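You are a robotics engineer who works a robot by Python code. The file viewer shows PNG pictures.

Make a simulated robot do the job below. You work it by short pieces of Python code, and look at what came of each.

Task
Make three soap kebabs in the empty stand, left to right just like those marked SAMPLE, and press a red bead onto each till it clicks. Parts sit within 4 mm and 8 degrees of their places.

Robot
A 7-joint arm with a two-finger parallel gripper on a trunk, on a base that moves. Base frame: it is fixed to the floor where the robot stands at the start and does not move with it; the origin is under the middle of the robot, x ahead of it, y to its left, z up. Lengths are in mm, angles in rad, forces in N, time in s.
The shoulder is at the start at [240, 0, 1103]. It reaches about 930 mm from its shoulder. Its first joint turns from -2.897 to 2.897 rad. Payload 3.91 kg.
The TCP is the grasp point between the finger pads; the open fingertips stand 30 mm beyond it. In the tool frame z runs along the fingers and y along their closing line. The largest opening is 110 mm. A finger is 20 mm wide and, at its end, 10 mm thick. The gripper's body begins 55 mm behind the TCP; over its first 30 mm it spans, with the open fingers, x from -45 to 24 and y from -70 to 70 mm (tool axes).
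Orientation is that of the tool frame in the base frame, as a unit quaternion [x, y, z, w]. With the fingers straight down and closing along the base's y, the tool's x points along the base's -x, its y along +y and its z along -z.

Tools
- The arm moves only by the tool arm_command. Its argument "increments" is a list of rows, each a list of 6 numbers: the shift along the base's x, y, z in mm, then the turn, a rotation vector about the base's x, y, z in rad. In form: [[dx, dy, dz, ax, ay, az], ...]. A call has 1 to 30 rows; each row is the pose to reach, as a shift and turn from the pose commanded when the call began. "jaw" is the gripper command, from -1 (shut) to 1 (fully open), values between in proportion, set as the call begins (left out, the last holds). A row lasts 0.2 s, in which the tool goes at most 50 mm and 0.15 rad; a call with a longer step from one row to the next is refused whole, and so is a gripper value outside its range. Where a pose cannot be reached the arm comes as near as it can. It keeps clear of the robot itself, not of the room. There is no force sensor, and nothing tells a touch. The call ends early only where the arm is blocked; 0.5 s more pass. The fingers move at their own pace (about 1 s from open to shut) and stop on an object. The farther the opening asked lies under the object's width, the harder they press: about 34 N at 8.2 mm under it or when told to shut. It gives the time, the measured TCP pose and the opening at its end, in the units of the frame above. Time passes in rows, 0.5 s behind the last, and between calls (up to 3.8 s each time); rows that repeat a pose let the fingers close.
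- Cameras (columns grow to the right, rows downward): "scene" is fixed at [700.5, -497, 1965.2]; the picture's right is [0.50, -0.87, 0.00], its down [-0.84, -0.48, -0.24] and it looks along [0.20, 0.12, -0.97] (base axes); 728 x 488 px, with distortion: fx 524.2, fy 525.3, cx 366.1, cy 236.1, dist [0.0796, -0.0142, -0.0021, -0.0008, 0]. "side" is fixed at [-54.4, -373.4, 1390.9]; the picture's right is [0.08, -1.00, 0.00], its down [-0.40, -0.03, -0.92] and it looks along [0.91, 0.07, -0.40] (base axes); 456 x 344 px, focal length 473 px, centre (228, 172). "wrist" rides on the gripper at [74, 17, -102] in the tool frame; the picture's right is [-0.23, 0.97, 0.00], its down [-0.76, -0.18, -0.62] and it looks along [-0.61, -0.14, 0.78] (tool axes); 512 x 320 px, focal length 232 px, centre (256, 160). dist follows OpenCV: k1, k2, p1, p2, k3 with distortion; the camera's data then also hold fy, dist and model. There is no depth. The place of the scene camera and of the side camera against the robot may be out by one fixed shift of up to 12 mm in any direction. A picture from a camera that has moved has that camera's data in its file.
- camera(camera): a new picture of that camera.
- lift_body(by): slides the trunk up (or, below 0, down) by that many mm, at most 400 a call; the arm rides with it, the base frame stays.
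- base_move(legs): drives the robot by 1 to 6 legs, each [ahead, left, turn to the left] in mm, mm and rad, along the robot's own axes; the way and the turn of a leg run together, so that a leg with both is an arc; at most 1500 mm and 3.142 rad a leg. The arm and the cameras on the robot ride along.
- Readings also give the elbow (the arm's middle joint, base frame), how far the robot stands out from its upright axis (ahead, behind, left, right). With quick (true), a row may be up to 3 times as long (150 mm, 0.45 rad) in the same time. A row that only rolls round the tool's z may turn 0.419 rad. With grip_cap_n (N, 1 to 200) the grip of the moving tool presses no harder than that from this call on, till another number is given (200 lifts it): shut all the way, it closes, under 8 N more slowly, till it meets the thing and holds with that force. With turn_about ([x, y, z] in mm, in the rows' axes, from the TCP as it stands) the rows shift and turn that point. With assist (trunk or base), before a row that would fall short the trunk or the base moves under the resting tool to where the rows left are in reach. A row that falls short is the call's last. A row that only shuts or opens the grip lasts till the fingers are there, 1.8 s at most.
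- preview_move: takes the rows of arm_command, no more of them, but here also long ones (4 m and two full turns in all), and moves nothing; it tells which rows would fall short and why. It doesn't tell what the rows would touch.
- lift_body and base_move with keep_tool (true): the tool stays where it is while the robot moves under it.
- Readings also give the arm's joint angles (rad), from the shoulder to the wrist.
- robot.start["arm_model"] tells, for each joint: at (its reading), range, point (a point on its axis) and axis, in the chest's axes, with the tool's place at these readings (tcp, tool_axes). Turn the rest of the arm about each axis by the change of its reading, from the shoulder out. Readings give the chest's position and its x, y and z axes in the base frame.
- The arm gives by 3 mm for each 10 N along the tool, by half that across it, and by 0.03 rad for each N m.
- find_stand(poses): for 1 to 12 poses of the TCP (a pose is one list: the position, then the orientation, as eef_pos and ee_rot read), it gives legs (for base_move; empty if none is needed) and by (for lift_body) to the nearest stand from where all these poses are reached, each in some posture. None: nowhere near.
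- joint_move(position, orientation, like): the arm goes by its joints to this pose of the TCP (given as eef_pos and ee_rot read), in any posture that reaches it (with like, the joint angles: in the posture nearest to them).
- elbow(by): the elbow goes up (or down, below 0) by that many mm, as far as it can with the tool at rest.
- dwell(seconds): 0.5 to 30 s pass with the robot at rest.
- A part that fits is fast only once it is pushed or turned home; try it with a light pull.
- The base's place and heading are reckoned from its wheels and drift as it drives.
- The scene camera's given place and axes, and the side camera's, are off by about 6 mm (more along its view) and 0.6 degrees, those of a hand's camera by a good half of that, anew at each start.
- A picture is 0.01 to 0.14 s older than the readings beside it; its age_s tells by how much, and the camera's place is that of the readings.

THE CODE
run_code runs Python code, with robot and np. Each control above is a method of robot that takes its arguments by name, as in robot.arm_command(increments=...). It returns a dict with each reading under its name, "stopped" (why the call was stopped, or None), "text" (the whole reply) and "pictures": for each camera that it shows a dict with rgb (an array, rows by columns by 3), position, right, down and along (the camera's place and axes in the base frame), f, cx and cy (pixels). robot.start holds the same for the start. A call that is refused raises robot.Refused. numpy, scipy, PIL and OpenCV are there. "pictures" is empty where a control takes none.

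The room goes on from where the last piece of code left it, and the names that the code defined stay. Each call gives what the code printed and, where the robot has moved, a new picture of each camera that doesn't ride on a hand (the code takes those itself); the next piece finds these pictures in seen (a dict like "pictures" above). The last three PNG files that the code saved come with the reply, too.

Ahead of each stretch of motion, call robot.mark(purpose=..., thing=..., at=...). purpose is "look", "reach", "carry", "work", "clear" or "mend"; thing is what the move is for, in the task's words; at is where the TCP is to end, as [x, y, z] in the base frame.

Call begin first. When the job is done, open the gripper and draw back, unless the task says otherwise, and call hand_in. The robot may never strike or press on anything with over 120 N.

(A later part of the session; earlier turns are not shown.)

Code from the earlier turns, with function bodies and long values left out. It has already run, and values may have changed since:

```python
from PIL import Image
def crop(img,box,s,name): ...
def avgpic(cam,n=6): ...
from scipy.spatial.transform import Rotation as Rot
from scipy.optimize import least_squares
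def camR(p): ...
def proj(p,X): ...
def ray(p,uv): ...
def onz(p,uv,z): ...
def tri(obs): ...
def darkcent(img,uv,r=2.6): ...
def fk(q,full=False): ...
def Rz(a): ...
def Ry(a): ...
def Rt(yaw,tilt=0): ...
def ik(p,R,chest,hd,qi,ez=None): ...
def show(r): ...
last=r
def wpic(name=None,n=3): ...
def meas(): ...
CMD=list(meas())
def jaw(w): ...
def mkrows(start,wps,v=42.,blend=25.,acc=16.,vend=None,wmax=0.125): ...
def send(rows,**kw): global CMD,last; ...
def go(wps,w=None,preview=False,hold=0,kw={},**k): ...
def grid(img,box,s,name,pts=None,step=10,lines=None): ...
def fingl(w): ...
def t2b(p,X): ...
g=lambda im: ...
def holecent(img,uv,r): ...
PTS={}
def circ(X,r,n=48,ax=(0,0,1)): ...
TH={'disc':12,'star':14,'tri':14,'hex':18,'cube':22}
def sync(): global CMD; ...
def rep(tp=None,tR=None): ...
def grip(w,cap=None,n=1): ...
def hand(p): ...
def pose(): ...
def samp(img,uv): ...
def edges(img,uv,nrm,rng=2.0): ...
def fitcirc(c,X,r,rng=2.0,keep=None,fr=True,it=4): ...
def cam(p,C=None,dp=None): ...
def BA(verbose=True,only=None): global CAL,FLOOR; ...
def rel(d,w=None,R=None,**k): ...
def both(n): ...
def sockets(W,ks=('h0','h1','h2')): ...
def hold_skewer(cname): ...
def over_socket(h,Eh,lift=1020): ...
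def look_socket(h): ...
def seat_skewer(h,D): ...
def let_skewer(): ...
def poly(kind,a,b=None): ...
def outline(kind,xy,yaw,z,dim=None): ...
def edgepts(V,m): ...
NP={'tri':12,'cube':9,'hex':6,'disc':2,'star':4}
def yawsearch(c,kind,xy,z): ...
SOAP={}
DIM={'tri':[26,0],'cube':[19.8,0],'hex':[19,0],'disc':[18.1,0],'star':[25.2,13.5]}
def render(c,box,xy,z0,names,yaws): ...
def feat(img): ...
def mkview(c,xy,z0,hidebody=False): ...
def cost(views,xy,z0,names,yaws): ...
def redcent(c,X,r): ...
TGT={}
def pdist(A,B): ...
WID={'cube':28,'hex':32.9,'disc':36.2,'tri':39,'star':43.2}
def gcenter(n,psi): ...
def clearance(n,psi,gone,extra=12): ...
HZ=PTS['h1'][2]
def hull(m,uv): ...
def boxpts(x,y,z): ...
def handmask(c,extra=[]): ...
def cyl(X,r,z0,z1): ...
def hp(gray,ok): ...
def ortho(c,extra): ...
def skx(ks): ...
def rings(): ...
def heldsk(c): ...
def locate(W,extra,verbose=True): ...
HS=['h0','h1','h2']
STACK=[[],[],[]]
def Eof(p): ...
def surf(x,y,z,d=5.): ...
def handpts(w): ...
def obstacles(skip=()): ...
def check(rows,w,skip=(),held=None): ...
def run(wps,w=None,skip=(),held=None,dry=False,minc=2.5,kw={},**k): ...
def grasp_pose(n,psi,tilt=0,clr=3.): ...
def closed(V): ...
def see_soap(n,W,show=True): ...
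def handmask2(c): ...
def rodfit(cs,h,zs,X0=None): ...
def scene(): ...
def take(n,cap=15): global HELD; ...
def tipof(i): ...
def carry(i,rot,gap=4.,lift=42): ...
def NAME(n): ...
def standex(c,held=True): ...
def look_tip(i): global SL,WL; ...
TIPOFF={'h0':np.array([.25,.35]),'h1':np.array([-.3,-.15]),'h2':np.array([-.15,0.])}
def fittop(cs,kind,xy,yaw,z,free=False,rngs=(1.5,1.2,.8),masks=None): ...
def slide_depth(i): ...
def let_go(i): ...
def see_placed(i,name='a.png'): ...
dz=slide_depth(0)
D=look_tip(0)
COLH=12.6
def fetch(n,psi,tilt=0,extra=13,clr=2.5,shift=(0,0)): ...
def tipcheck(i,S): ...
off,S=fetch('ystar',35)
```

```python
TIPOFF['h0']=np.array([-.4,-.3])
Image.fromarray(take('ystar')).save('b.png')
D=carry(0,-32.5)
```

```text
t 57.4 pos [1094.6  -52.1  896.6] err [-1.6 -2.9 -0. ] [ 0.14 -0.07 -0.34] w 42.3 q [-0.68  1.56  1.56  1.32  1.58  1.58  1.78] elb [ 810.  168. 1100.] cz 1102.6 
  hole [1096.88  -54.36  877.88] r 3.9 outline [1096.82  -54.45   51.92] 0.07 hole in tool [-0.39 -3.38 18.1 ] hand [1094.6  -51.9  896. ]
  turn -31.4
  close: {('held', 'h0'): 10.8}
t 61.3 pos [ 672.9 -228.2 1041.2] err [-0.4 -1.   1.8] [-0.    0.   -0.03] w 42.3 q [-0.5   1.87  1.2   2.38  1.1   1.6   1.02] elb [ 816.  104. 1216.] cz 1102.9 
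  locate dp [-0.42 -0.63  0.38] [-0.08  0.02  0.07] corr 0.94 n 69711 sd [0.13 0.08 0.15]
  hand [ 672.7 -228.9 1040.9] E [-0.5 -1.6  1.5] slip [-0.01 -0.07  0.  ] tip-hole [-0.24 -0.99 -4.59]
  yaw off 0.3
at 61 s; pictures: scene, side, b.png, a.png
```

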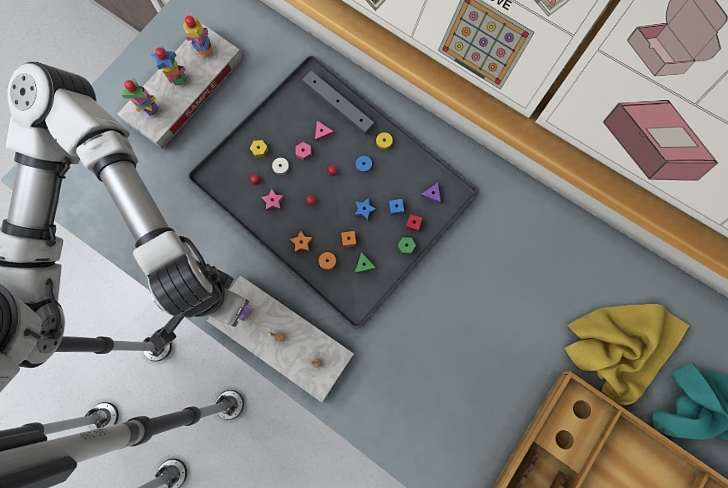

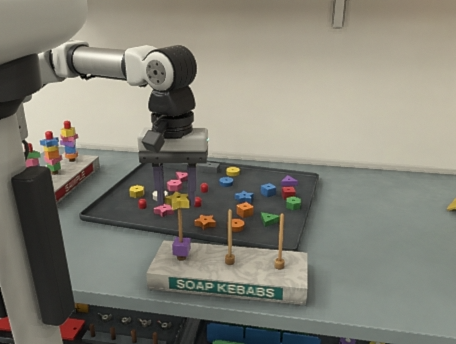

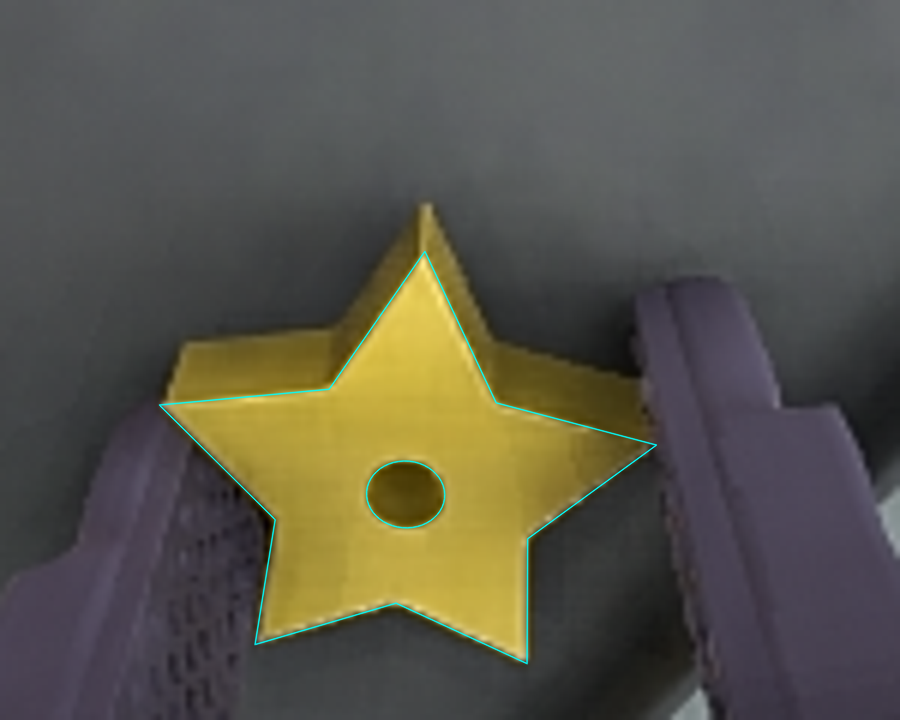

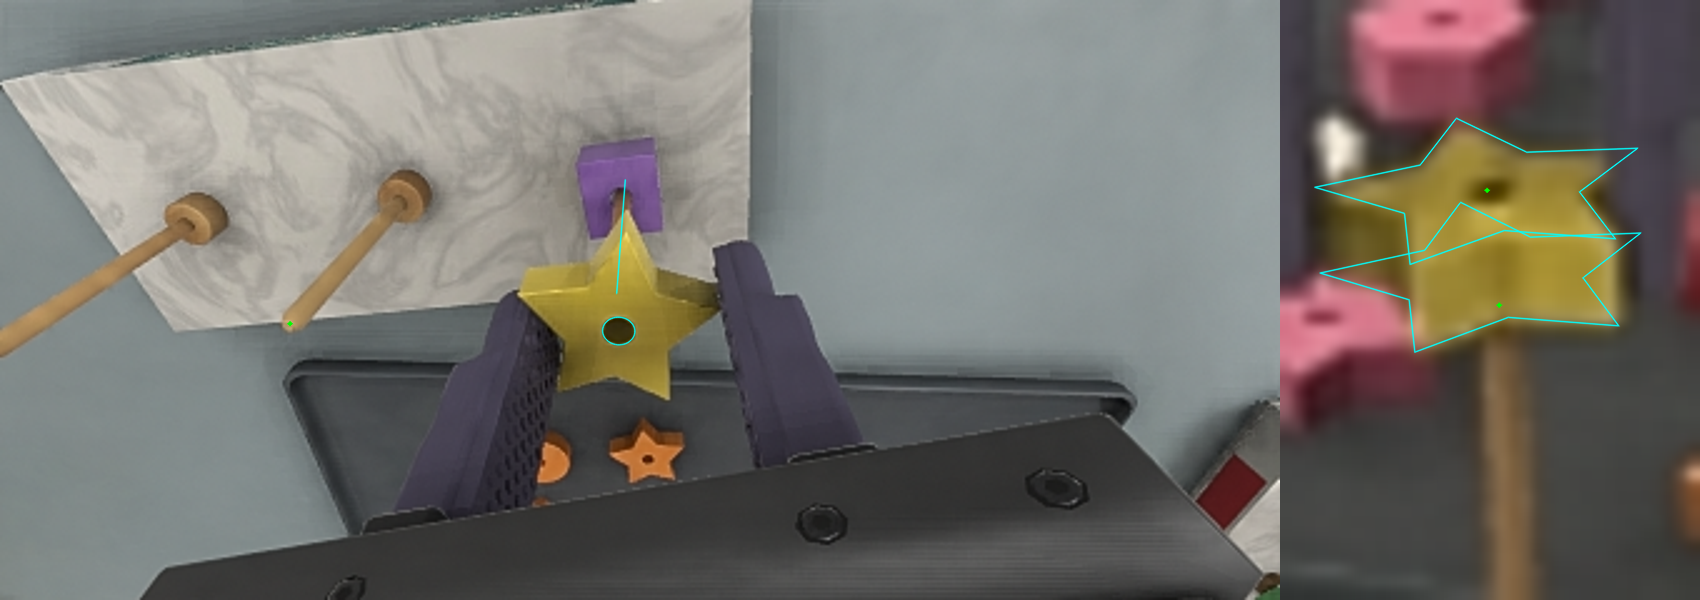

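```python
DRIFT=np.array([.7,1.1])/85
def thread(i,D):
    assert np.abs(D[:2]).max()<3 and -8<D[2]<-1.5
    dz=slide_depth(i); z=[-D[2]*.45,-D[2]+1,-D[2]+6]; rem=dz-z[-1]; n=max(1,int(np.ceil(rem/14))); u=np.arange(1,n+1)/n
    z+=list(z[-1]+rem*(.35*u+.65*(3*u**2-2*u**3)))
    send([[*(D[:2]+DRIFT*max(0,q-10)),-q,0,0,0] for q in z])
    W=wpic('down'); c=locate(W,standex(cam(W))); bot=t2b(c,HELD['bot']); n=HELD['n']; hm=handmask2(c)
    mk=lambda uv:hm[np.clip(uv[:,1].astype(int),0,319),np.clip(uv[:,0].astype(int),0,511)]==0
    top=t2b(c,HELD['top']); yw=HELD['yaw']+np.degrees(Rot.from_matrix(c['Rt']@HELD['R'].T).as_rotvec()[2]); x,e=fittop([c],n[1:],top[:2],yw,top[2],rngs=(3,2,1),masks=[mk])
    gap=bot[2]-(HZ+COLH+sum(TH[k[1:]] for k in STACK[i])); print('  down: hole off',(bot[:2]-PTS[HS[i]][:2]).round(2),'gap',gap.round(1),'slip',(x[:2]-top[:2]).round(2),round(e,2),'E',(c['tcp']-CMD[0]).round(1))
    ok=np.abs(x[:2]-top[:2]).max()<1.2 and e<.5 and (c['tcp']-CMD[0])[2]<3.5
    if not ok: grid(W['rgb'],(176,40,336,215),5,'a.png'); raise RuntimeError('check the picture')
    let_go(i); see_placed(i)
thread(0,D)
```

```text
t 63.2 pos [ 672.9 -228.4  963.6] err [-0.7 -1.   0.7] [ 0.   -0.11 -0.03] w 42.3 q [-0.48  1.8   1.42  2.46  1.31  1.49  0.98] elb [ 825.  100. 1191.] cz 1103.1 
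  locate dp [-0.8  -0.94  0.66] [-0.04  0.06 -0.01] corr 0.91 n 55181 sd [0.09 0.05 0.15]
  down: hole off [-0.82  0.84] gap 0.7 slip [-0.18  0.03] 0.12 E [-1.6 -1.4  1.3]
t 64.0 pos [ 670.6 -229.2  961.3] err [-3.  -1.8 -1.6] [ 0.12 -0.11 -0.03] w 55.6 q [-0.48  1.8   1.42  2.46  1.32  1.49  0.98] elb [ 824.   97. 1187.] cz 1102.9 
  locate dp [ 0.58 -0.06  0.68] [-0.06  0.02  0.03] corr 0.91 n 53224 sd [0.09 0.06 0.15]
  placed ystar [-0.29  0.33] yaw off 0.6 0.15 hand [ 671.7 -229.1  961.9]
at 64 s; pictures: scene, side, a.png
```

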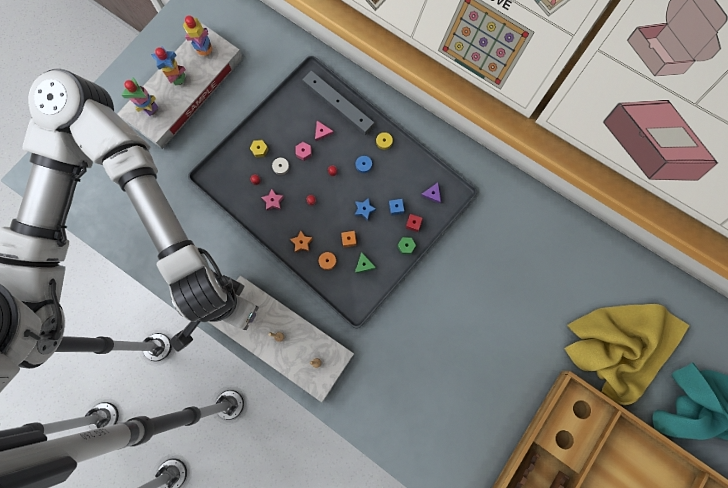

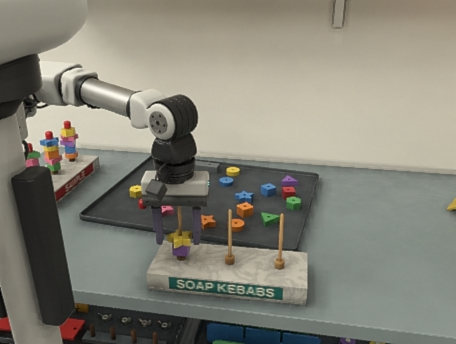

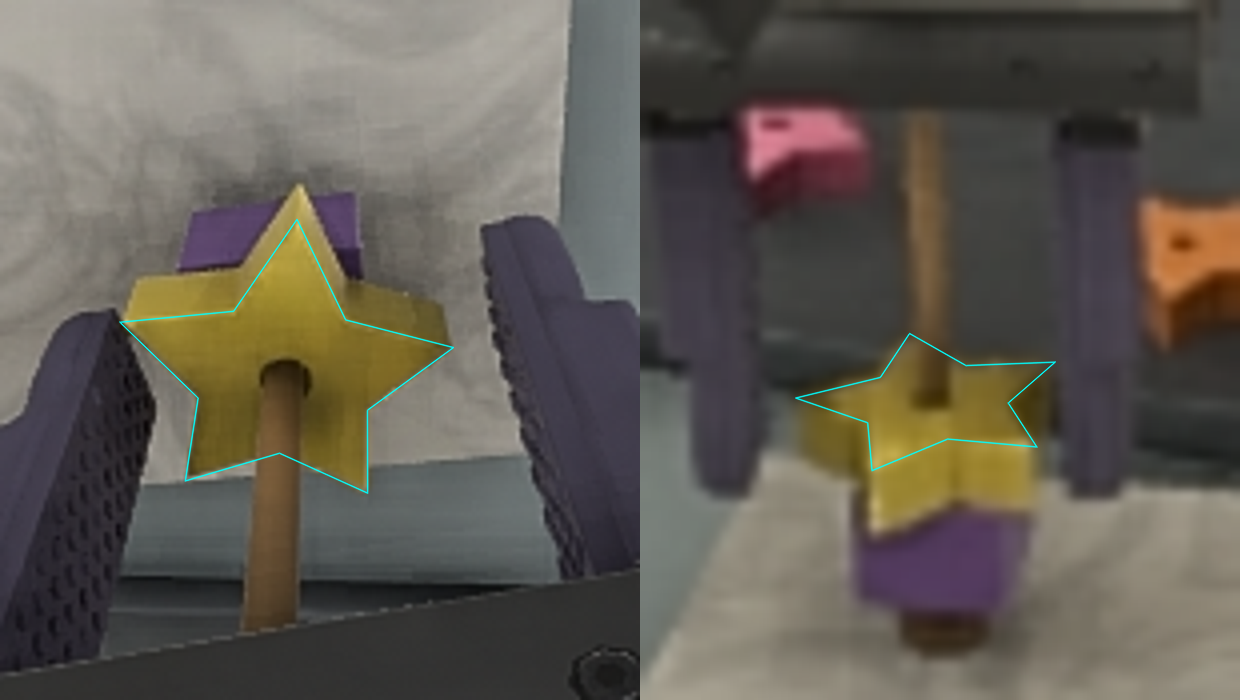

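```python
def Eof(p):
    t=np.clip((p[0]-665)/500,0,1); return (1-t)*np.array([-.9,-2.0,.9])+t*np.array([-.9,-1.3,-.3])
DRIFT=np.array([.8,.6])/85
def pick_carry(n,i,psi,rot,tilt=0,**k):
    off,S=fetch(n,psi,tilt,**k); r_=tipcheck(i,S)
    assert abs(off[1])<3.2 and abs(off[0]-20*np.sin(np.radians(tilt))*0)<6
    TIPOFF[HS[i]]=np.clip(r_[1],-1.5,1.5)*.8
    Image.fromarray(take(n)).save('b.png'); assert abs(last['width']-WID[n[1:]])<3
    return carry(i,rot)
D=pick_carry('bdisc',0,0,0)
```

```text
close: {('fing', 'ystar'): 0.0, ('fing', 'vcube'): 2.6}
17 every row is in reach
Traceback (most recent call last):
  File "code39", line 11, in <module>
    D=pick_carry('bdisc',0,0,0)
  File "code39", line 6, in pick_carry
    off,S=fetch(n,psi,tilt,**k); r_=tipcheck(i,S)
          ~~~~~^^^^^^^^^^^^^^^^
  File "code36", line 7, in fetch
    run([(top,R0),(top+60*d,R0),(p+[0,0,52],R),(p,R)],w=WID[n[1:]]+extra,skip=(n,),blend=[22,30,26],acc=14,vend=.65)
    ~~~^^^^^^^^^^^^^^^^^^^^^^^^^^^^^^^^^^^^^^^^^^^^^^^^^^^^^^^^^^^^^^^^^^^^^^^^^^^^^^^^^^^^^^^^^^^^^^^^^^^^^^^^^^^^^
  File "code32", line 36, in run
    if dry or 'every row is in reach' not in t or min(res.values())<minc: print(len(rows),t); raise RuntimeError('not run')
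                                                                                              ^^^^^^^^^^^^^^^^^^^^^^^^^^^^^
RuntimeError: not run
at 64 s; pictures: scene, side
```

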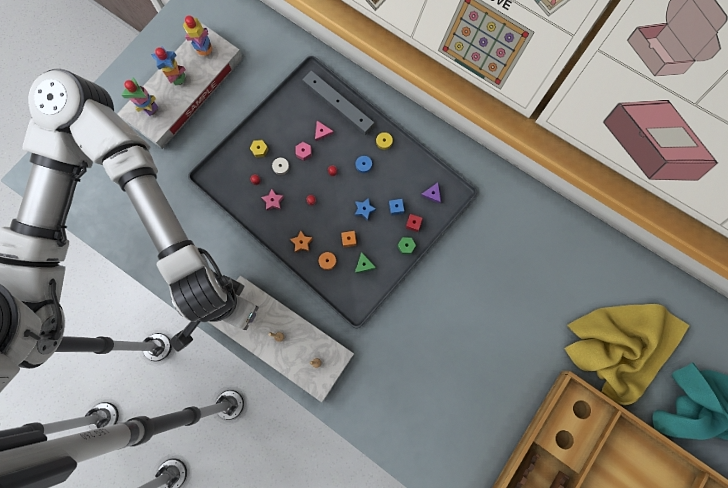

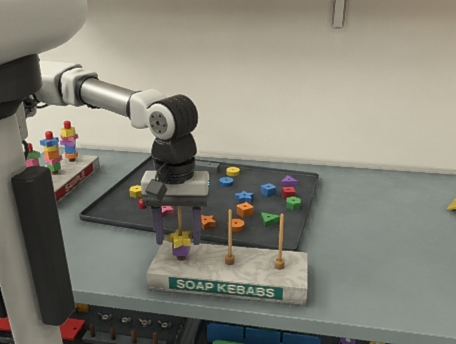

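```python
PLACED=['ystar']
def let_go(i):
    w=last['width']; robot.mark(purpose='clear',thing=NAME(HELD['n']),at=np.round(last['eef_pos'],1).tolist())
    send(np.zeros((1,6)),jaw=jaw(w+12)); STACK[i].append(HELD['n']); PLACED.append(HELD['n'])
def fetch(n,psi,tilt=0,extra=13,clr=2.8,shift=(0,0)):
    p,R=grasp_pose(n,psi,tilt,clr); p=p+np.r_[shift,0]; p0=CMD[0]+Eof(CMD[0]); R0=CMD[1]
    robot.mark(purpose='reach',thing=NAME(n),at=p.round(1).tolist())
    top=np.r_[p0[:2],max(1046,p0[2]+30)]; d=p-p0; d[2]=0; d/=np.linalg.norm(d); w=WID[n[1:]]+extra
    run([(top,R0),(top+60*d,R0),(p+[0,0,52],R),(p,R)],w=w if w>last['width']+3 else None,skip=(n,PLACED[-1]),minc=1.,blend=[min(22,top[2]-p0[2]-18),30,26],acc=14,vend=.65)
    W,S=both('p'); c,hole,yw,im=see_soap(n,W); Image.fromarray(im).save('b.png')
    off=c['Rt'].T@(np.r_[hole[:2]+gcenter(n,psi)-SOAP[n]['xy'],hole[2]]-c['tcp']); print('  grasp point in tool',off.round(1)); return off,S
D=pick_carry('bdisc',0,0,0)
```

```text
close: {('fing', 'vcube'): 4.9}
t 67.9 pos [1076.2 -283.1  896.7] err [-1.  -3.5 -0.1] [ 0.11 -0.11  0.  ] w 55.6 q [-0.19  1.59  1.61  1.06  1.54  1.55  2.16] elb [ 841.   -3. 1106.] cz 1102.9 
  hole [1076.89 -281.31  875.88] r 3.7 outline [1076.83 -281.36    4.1 ] 0.1 hole in tool [-0.97  0.96 21.03] hand [1075.9 -282.3  896.9]
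  grasp point in tool [-1.  1. 21.]
  rod (array([-0.02,  0.  ]), array([-0.31,  0.15]), 10)
t 69.7 pos [1076.1 -283.1  896.6] err [-1.1 -3.5 -0.2] [ 0.11 -0.11 -0.11] w 34.6 q [-0.19  1.59  1.61  1.06  1.54  1.55  2.16] elb [ 841.   -3. 1106.] cz 1102.9 
  hole [1077.11 -282.5   875.88] r 3.7 outline [1077.08 -282.38    4.24] 0.11 hole in tool [-1.28 -0.21 20.89] hand [1075.8 -282.3  896.8]
  turn 0
  close: {}
t 73.3 pos [ 670.5 -231.8 1040.2] err [-2.3 -1.1 -0. ] [ 0.11 -0.11 -0.11] w 34.6 q [-0.48  1.87  1.2   2.37  1.11  1.6   1.07] elb [ 816.   97. 1218.] cz 1103.1 
  locate dp [ 0.08 -0.52  1.36] [-0.08  0.03  0.08] corr 0.94 n 66953 sd [0.13 0.08 0.16]
  hand [ 671.2 -232.5 1041.1] E [-1.7 -1.8  0.9] slip [ 0.12 -0.05  0.  ] tip-hole [ 0.6  -0.2  -3.97]
at 73 s; pictures: scene, side, b.png, a.png
```

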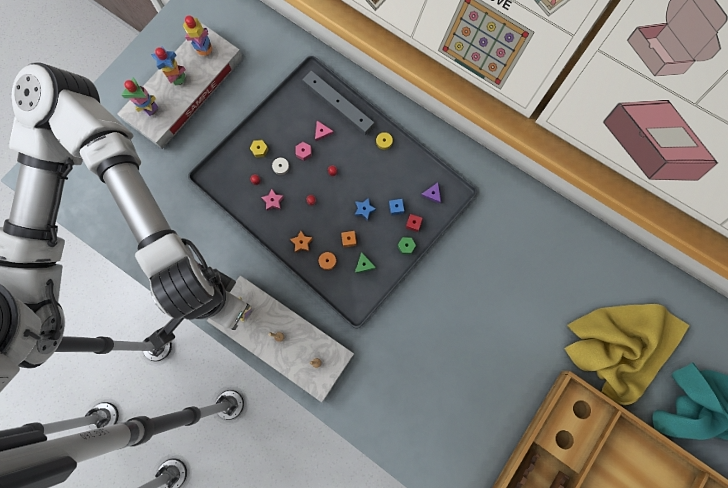

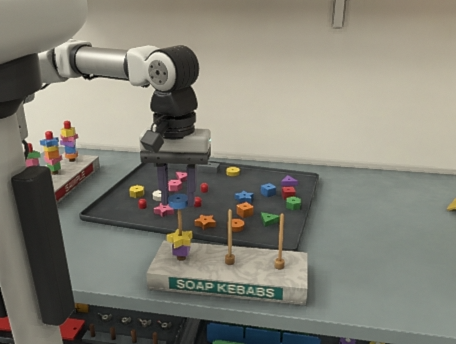

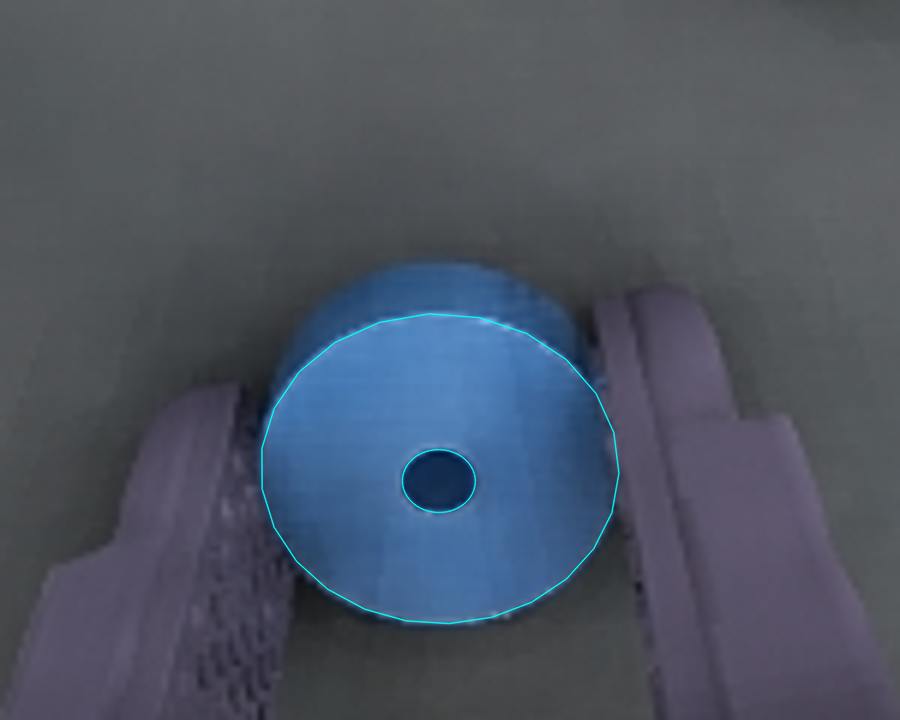

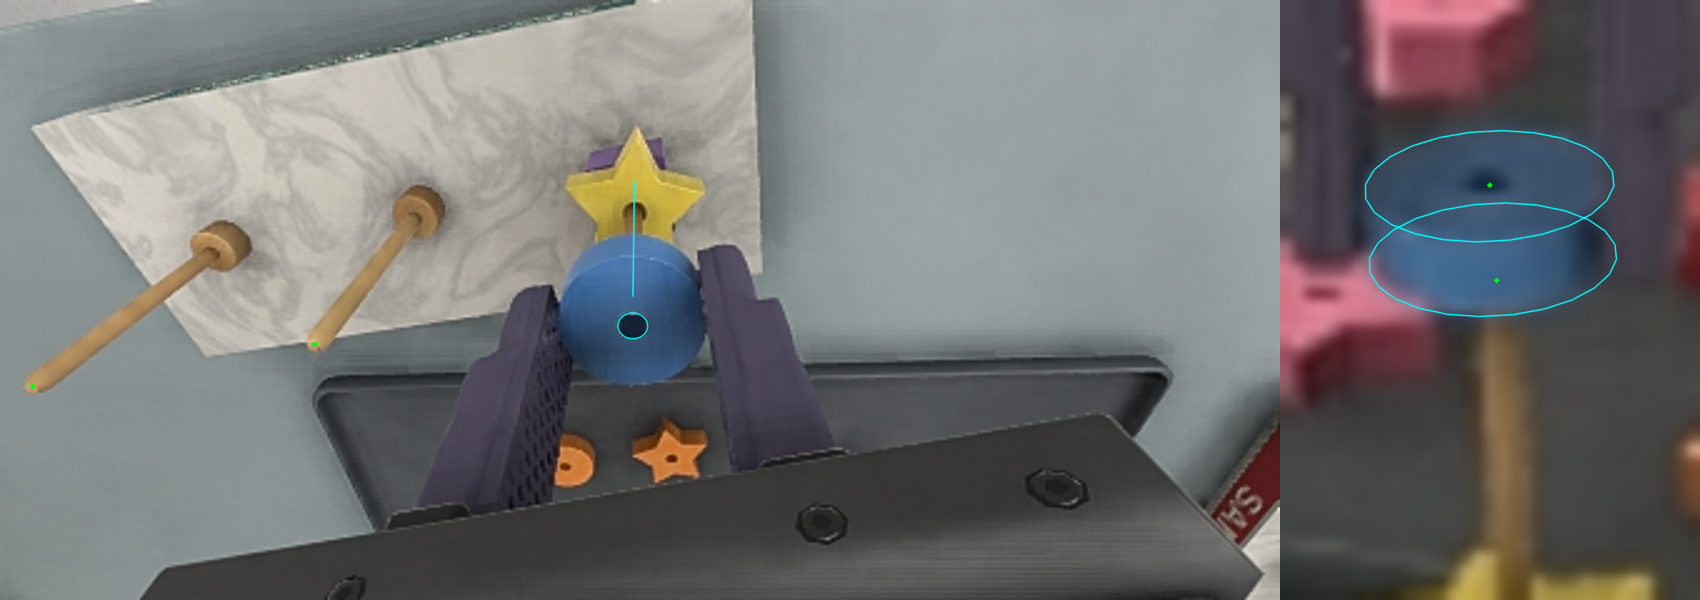

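```python
def slide_depth(i):
    c=cam(WL); bot=t2b(c,HELD['bot']); rest=HZ+COLH+sum(TH[k[1:]] for k in STACK[i]); up=-c['Rt'][2,2]
    zt=((tipof(i)-c['tcp'])@c['Rt'])[2]
    return min(bot[2]-rest-2.0,(zt+55-5)/up)
_sp=see_placed
def see_placed(i,name='c.png'): _sp(i,name)
thread(0,D)
D=pick_carry('phex',0,-27.2,35.7)
```

```text
t 75.2 pos [ 671.8 -232.3  979.6] err [-2.1 -1.7  0.1] [ 0.11 -0.11 -0.11] w 34.6 q [-0.47  1.81  1.37  2.44  1.27  1.52  1.04] elb [ 825.   97. 1194.] cz 1103.1 
  locate dp [-0.46 -0.67  0.75] [-0.06  0.01  0.04] corr 0.92 n 60043 sd [0.1  0.06 0.15]
  down: hole off [-0.64 -0.34] gap 1.7 slip [ 0.14 -0.01] 0.1 E [-2.4 -2.6  0.5]
t 76.0 pos [ 672.1 -232.2  979.4] err [-1.8 -1.6 -0.1] [ 0.11 -0.11 -0.11] w 46.8 q [-0.47  1.81  1.37  2.44  1.27  1.52  1.04] elb [ 825.   97. 1194.] cz 1103.1 
  locate dp [-0.41 -0.6   0.85] [-0.07 -0.01  0.03] corr 0.92 n 58651 sd [0.1  0.06 0.15]
  placed bdisc [-0.01 -0.07] yaw off 0.6 0.13 hand [ 671.8 -233.   980. ]
  close: {('fing', 'ystar'): 4.9}
t 79.6 pos [1034.3 -150.4  897.7] err [-1.6 -1.4  1. ] [-0.03 -0.11 -0.09] w 46.8 q [-0.59  1.55  1.55  1.51  1.6   1.59  2.58] elb [ 820.  140. 1097.] cz 1103.1 
  hole [1034.99 -151.29  881.88] r 3.96 outline [1034.99 -151.2    32.76] 0.17 hole in tool [-0.44 -0.19 15.82] hand [1034.7 -150.9  897.7]
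  grasp point in tool [-0.4 -0.2 15.8]
  rod (array([-0.15,  0.02]), array([-0.7,  0.1]), 14)
t 81.1 pos [1034.3 -150.5  897.5] err [-1.6 -1.5  0.8] [-0.03 -0.11 -0.09] w 32.7 q [-0.59  1.55  1.55  1.51  1.6   1.59  2.58] elb [ 820.  140. 1097.] cz 1103.1 
  hole [1035.   -151.47  881.88] r 3.94 outline [1035.01 -151.5    32.2 ] 0.07 hole in tool [-0.53 -0.24 15.67] hand [1034.6 -151.   897.6]
  turn 36.3
  close: {}
t 84.6 pos [ 673.7 -232.3 1041.6] err [ 0.4 -1.4  0.6] [-0.01  0.11 -0.15] w 32.7 q [-0.48  1.87  1.21  2.37  1.11  1.59  0.92] elb [ 814.  100. 1222.] cz 1104.3 
  locate dp [-0.57 -0.61  0.12] [-0.05  0.03  0.06] corr 0.95 n 69362 sd [0.13 0.08 0.15]
  hand [ 672.6 -233.1 1041.5] E [-0.7 -2.3  0.5] slip [0.13 0.02 0.  ] tip-hole [-0.23  0.3  -3.62]
  yaw off -0.1
at 85 s; pictures: scene, side, c.png, b.png, a.png
```

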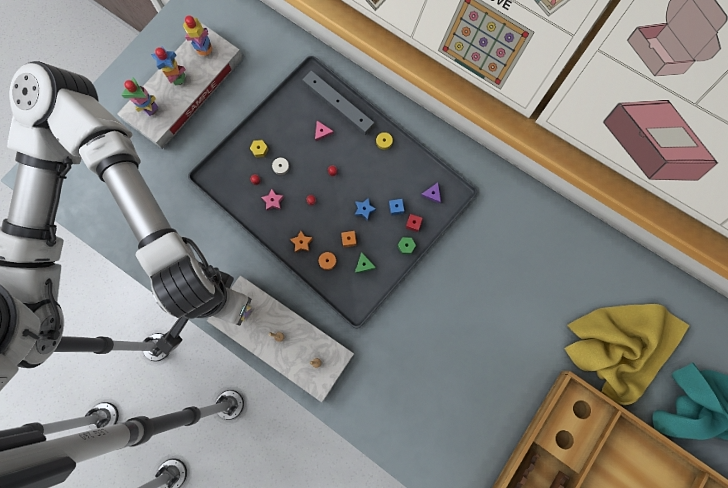

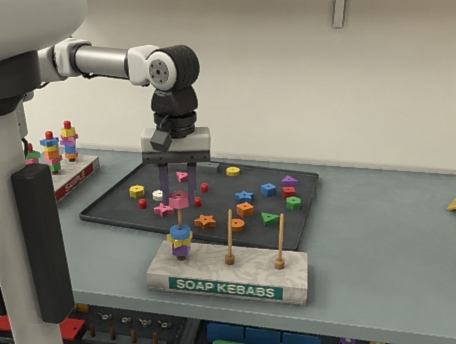

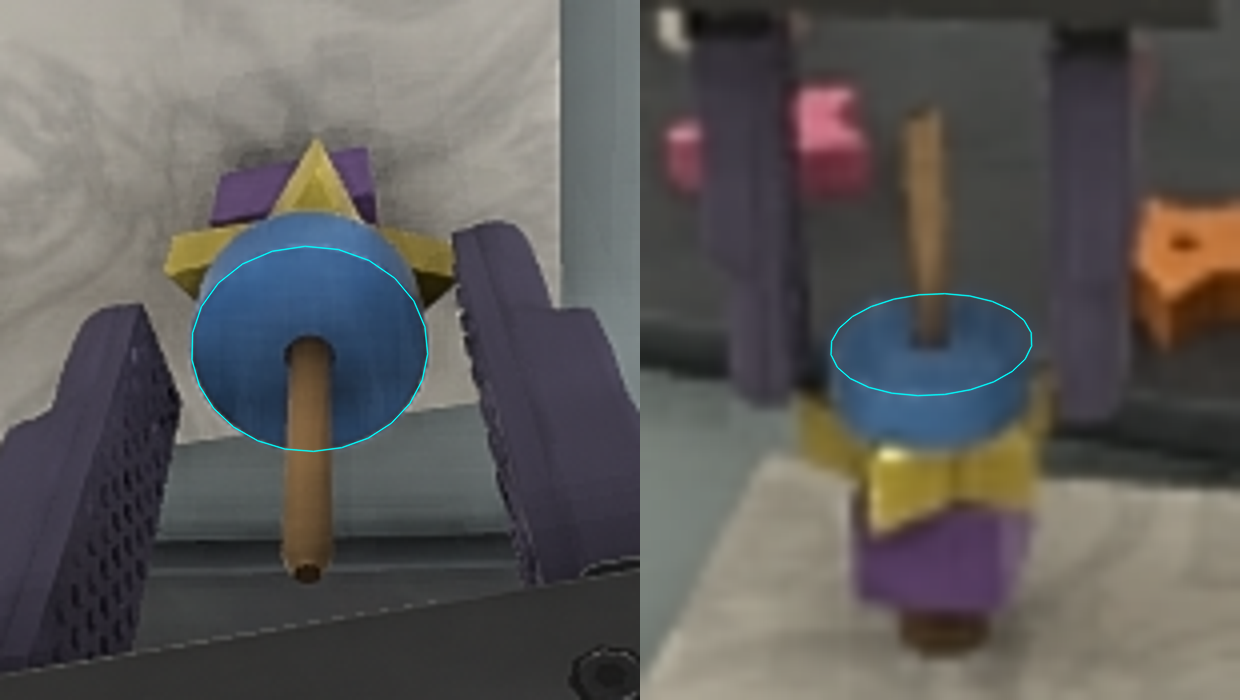

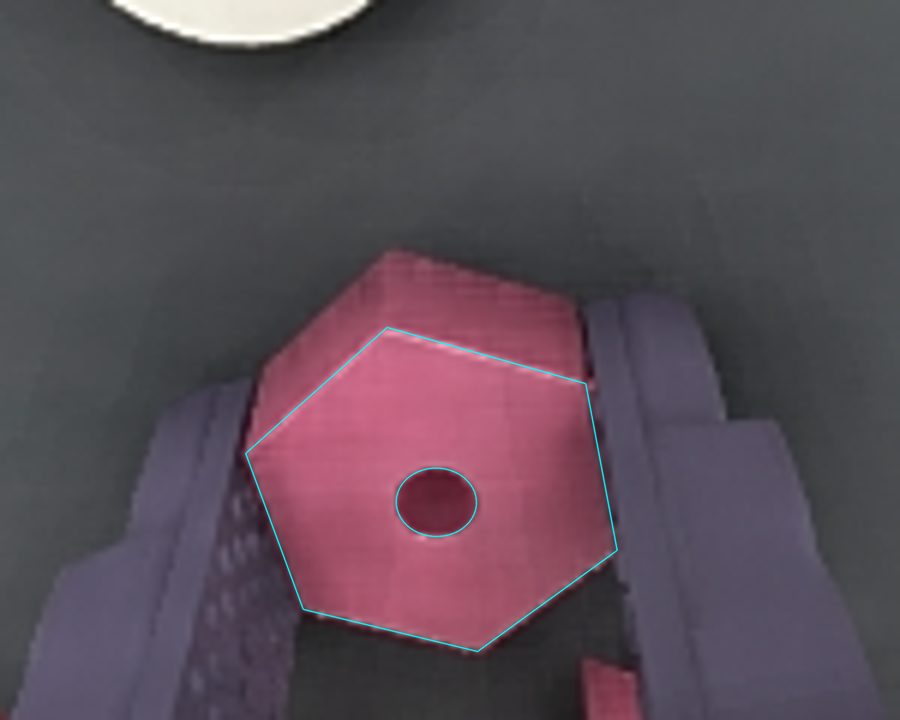

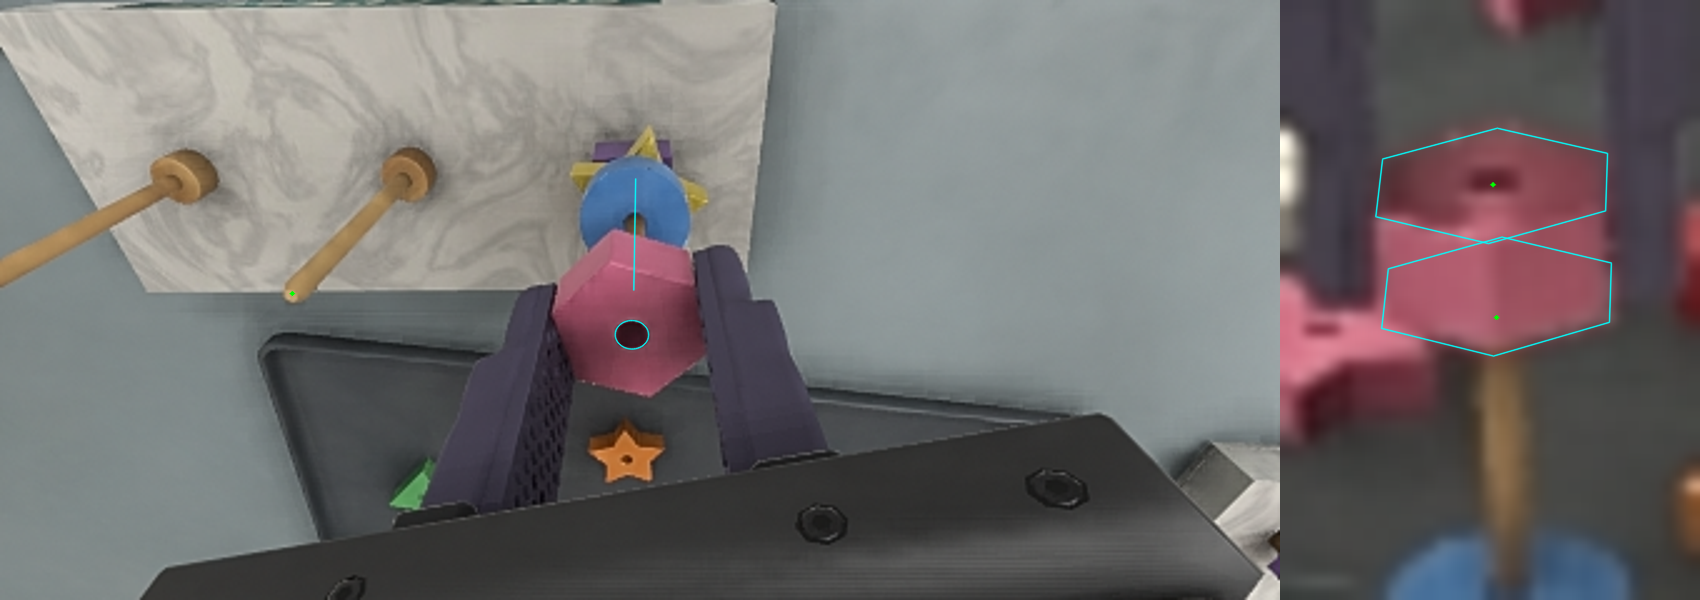

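```python
thread(0,D)
D=pick_carry('gtri',0,12.6,22.9)
```

```text
t 86.2 pos [ 673.  -232.3  993. ] err [-0.4 -2.   0.3] [ 0.11  0.12 -0.15] w 32.7 q [-0.48  1.82  1.34  2.42  1.23  1.52  0.9 ] elb [ 820.  100. 1202.] cz 1104.3 
  locate dp [-0.02 -0.5   0.93] [-0.06  0.03  0.09] corr 0.93 n 62285 sd [0.11 0.06 0.14]
  down: hole off [-0.3  -0.06] gap 2.4 slip [ 0.27 -0.47] 0.25 E [-0.7 -2.7  0.9]
t 87.0 pos [ 672.7 -232.3  993. ] err [-0.7 -2.   0.3] [ 0.11  0.12 -0.15] w 44.5 q [-0.48  1.82  1.34  2.42  1.23  1.52  0.9 ] elb [ 820.  100. 1202.] cz 1104.3 
  locate dp [ 0.07 -0.61  0.9 ] [-0.08  0.01  0.08] corr 0.93 n 61516 sd [0.11 0.06 0.15]
  placed phex [ 0.02 -0.23] yaw off 0.8 0.21 hand [ 672.5 -233.1  993.6]
  close: {('fing', 'bdisc'): 9.2}
t 90.0 pos [ 881.3 -401.5  897.8] err [-1.9 -3.   1.5] [ 0.03 -0.23 -0.31] w 51.5 q [-0.08  1.66  1.66  1.53  1.49  1.48  1.36] elb [ 840.  -42. 1134.] cz 1104.3 
  hole [ 881.62 -393.45  877.88] r 3.79 outline [ 881.49 -393.44   42.66] 0.11 hole in tool [-1.79  7.55 19.02] hand [ 881.4 -401.2  896.9]
  grasp point in tool [-1.8  1.1 19. ]
  rod (array([-0.01,  0.02]), array([-0.04,  0.18]), 3)
t 91.4 pos [ 881.3 -401.5  897.6] err [-1.9 -3.   1.3] [ 0.03 -0.23 -0.31] w 38.3 q [-0.08  1.66  1.67  1.53  1.49  1.48  1.36] elb [ 844.  -43. 1132.] cz 1104.3 
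  hole [ 882.08 -394.43  877.88] r 3.84 outline [ 881.91 -394.58   42.52] 0.09 hole in tool [-2.05  6.45 18.83] hand [ 881.4 -401.2  896.7]
  turn 23.0
  close: {('fing', 'h0'): 12.0}
t 94.4 pos [ 675.1 -241.  1039.7] err [-1.3 -3.6 -0.5] [-0.04  0.11 -0.3 ] w 38.3 q [-0.46  1.87  1.23  2.35  1.12  1.59  0.47] elb [ 818.   94. 1221.] cz 1102.8 
  locate dp [-0.29 -0.3   0.83] [ 0.01  0.01 -0.01] corr 0.92 n 38370 sd [0.17 0.14 0.18]
  hand [ 675.8 -240.6 1039.8] E [-0.6 -3.3 -0.3] slip [ 0.09 -0.01  0.  ] tip-hole [-0.33  1.29 -2.79]
  yaw off 0.1
at 94 s; pictures: scene, side, c.png, b.png, a.png
```

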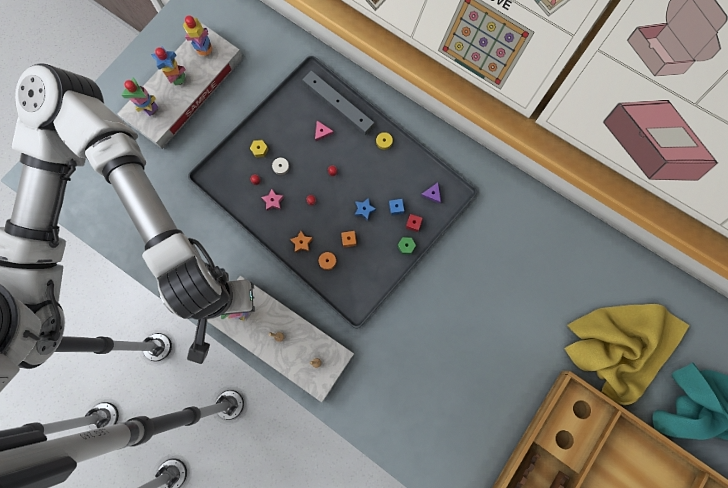

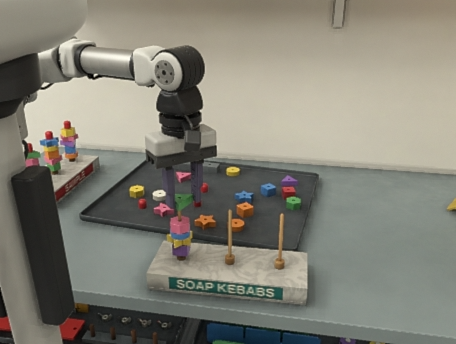

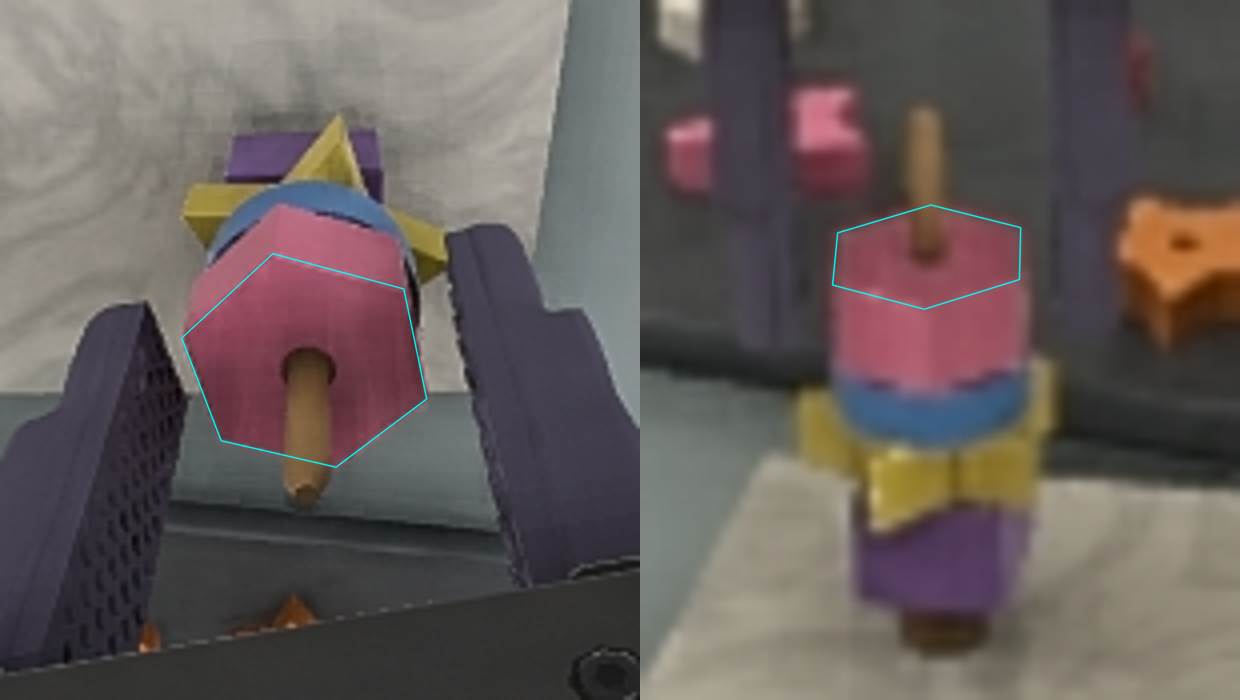

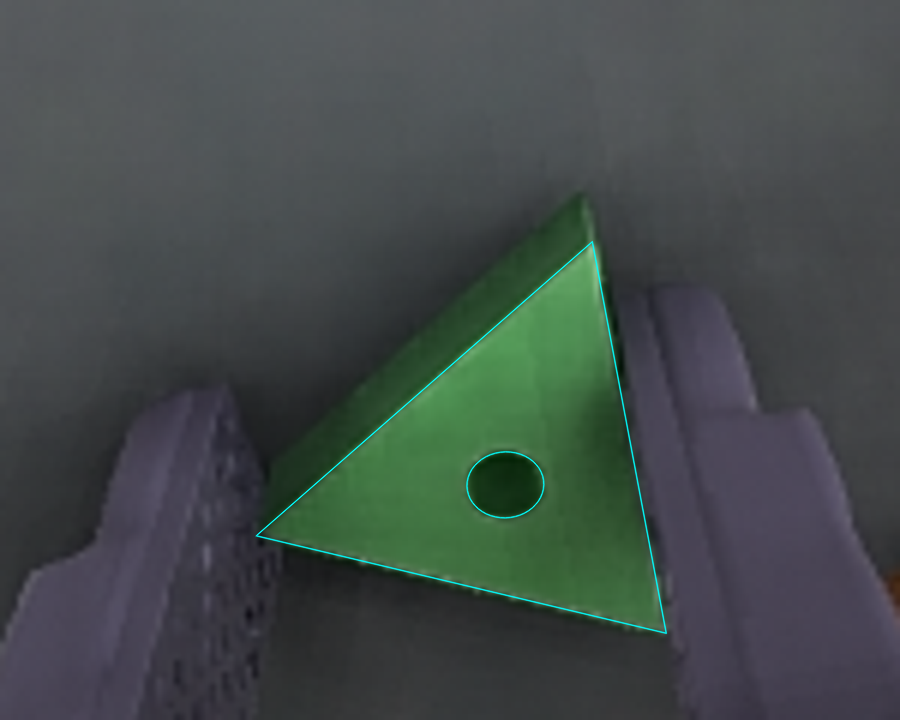

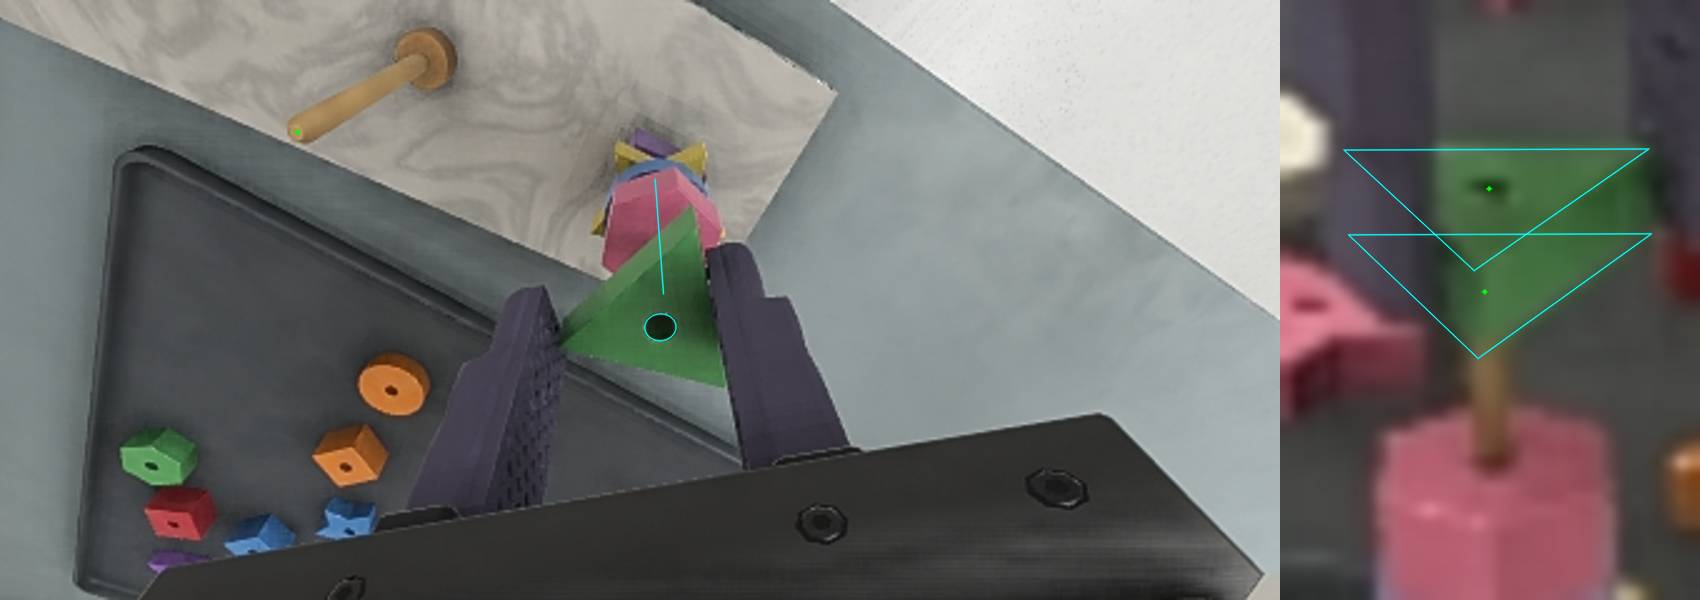

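```python
thread(0,D)
def Eof(p):
    t=np.clip((p[0]-665)/500,0,1); return (1-t)*np.array([-.9,-2.5,.6])+t*np.array([-.9,-1.6,0])
D=pick_carry('ghex',1,-2.1,-2.4)
```

```text
t 95.8 pos [ 676.6 -238.5 1010.9] err [ 0.3 -2.5  0.2] [-0.04  0.11 -0.3 ] w 38.3 q [-0.47  1.84  1.3   2.39  1.19  1.55  0.45] elb [ 822.   92. 1210.] cz 1102.7 
  locate dp [-0.9  -0.04  0.78] [0.01 0.02 0.02] corr 0.91 n 39191 sd [0.14 0.12 0.17]
  down: hole off [-0.18  0.97] gap 2.7 slip [-0.35  0.18] 0.06 E [-0.9 -2.6  0.3]
t 96.6 pos [ 676.7 -238.6 1011.2] err [ 0.4 -2.6  0.5] [-0.04  0.11 -0.3 ] w 50.5 q [-0.47  1.84  1.3   2.39  1.19  1.55  0.46] elb [ 822.   92. 1210.] cz 1102.7 
  locate dp [-0.88 -0.12 -0.04] [0.01 0.03 0.04] corr 0.91 n 38900 sd [0.14 0.12 0.18]
  placed gtri [-0.28  0.59] yaw off -0.4 0.11 hand [ 675.5 -238.7 1010.5]
  close: {('fing', 'phex'): 5.8, ('fing', 'h0'): 8.8}
t 99.9 pos [ 960.4 -451.4  905.6] err [-0.9 -1.2  9.2] [-0.8   0.24  0.15] w 49.9 q [0.13 1.61 1.61 1.03 1.51 1.54 1.9 ] elb [ 825. -117. 1113.] cz 1102.7 
  hole [ 961.   -451.42  881.88] r 3.88 outline [ 960.96 -451.38   56.85] 0.1 hole in tool [-0.38  0.2  23.47] hand [ 960.7 -451.3  905.4]
  grasp point in tool [-0.4  0.2 23.5]
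  rod (array([-0.59, -0.13]), array([-0.67, -0.19]), 27)
t 101.8 pos [ 961.1 -452.3  897.4] err [-0.2 -2.1  1. ] [-0.11  0.   -0.08] w 32.6 q [0.14 1.6  1.62 1.03 1.52 1.54 1.9 ] elb [ 824. -114. 1108.] cz 1102.3 
  hole [ 961.52 -452.24  881.88] r 3.89 outline [ 961.53 -452.21   57.76] 0.12 hole in tool [-0.08 -0.49 15.2 ] hand [ 961.5 -451.7  897.1]
  turn -2.3
  close: {}
t 105.0 pos [ 667.7 -321.4 1039.8] err [ 0.4 -0.9 -1. ] [ 0.22 -0.12 -0.35] w 32.6 q [-0.18  1.83  1.3   2.16  1.2   1.64  1.08] elb [ 832.   -4. 1209.] cz 1103.6 
  locate dp [-0.67 -1.21  0.94] [-0.01  0.05  0.11] corr 0.91 n 62345 sd [0.15 0.12 0.09]
  hand [ 666.6 -323.  1040.6] E [-0.7 -2.5 -0.2] slip [0.   0.05 0.  ] tip-hole [-0.25 -0.13 -3.19]
  yaw off -0.2
at 105 s; pictures: scene, side, c.png, b.png, a.png
```

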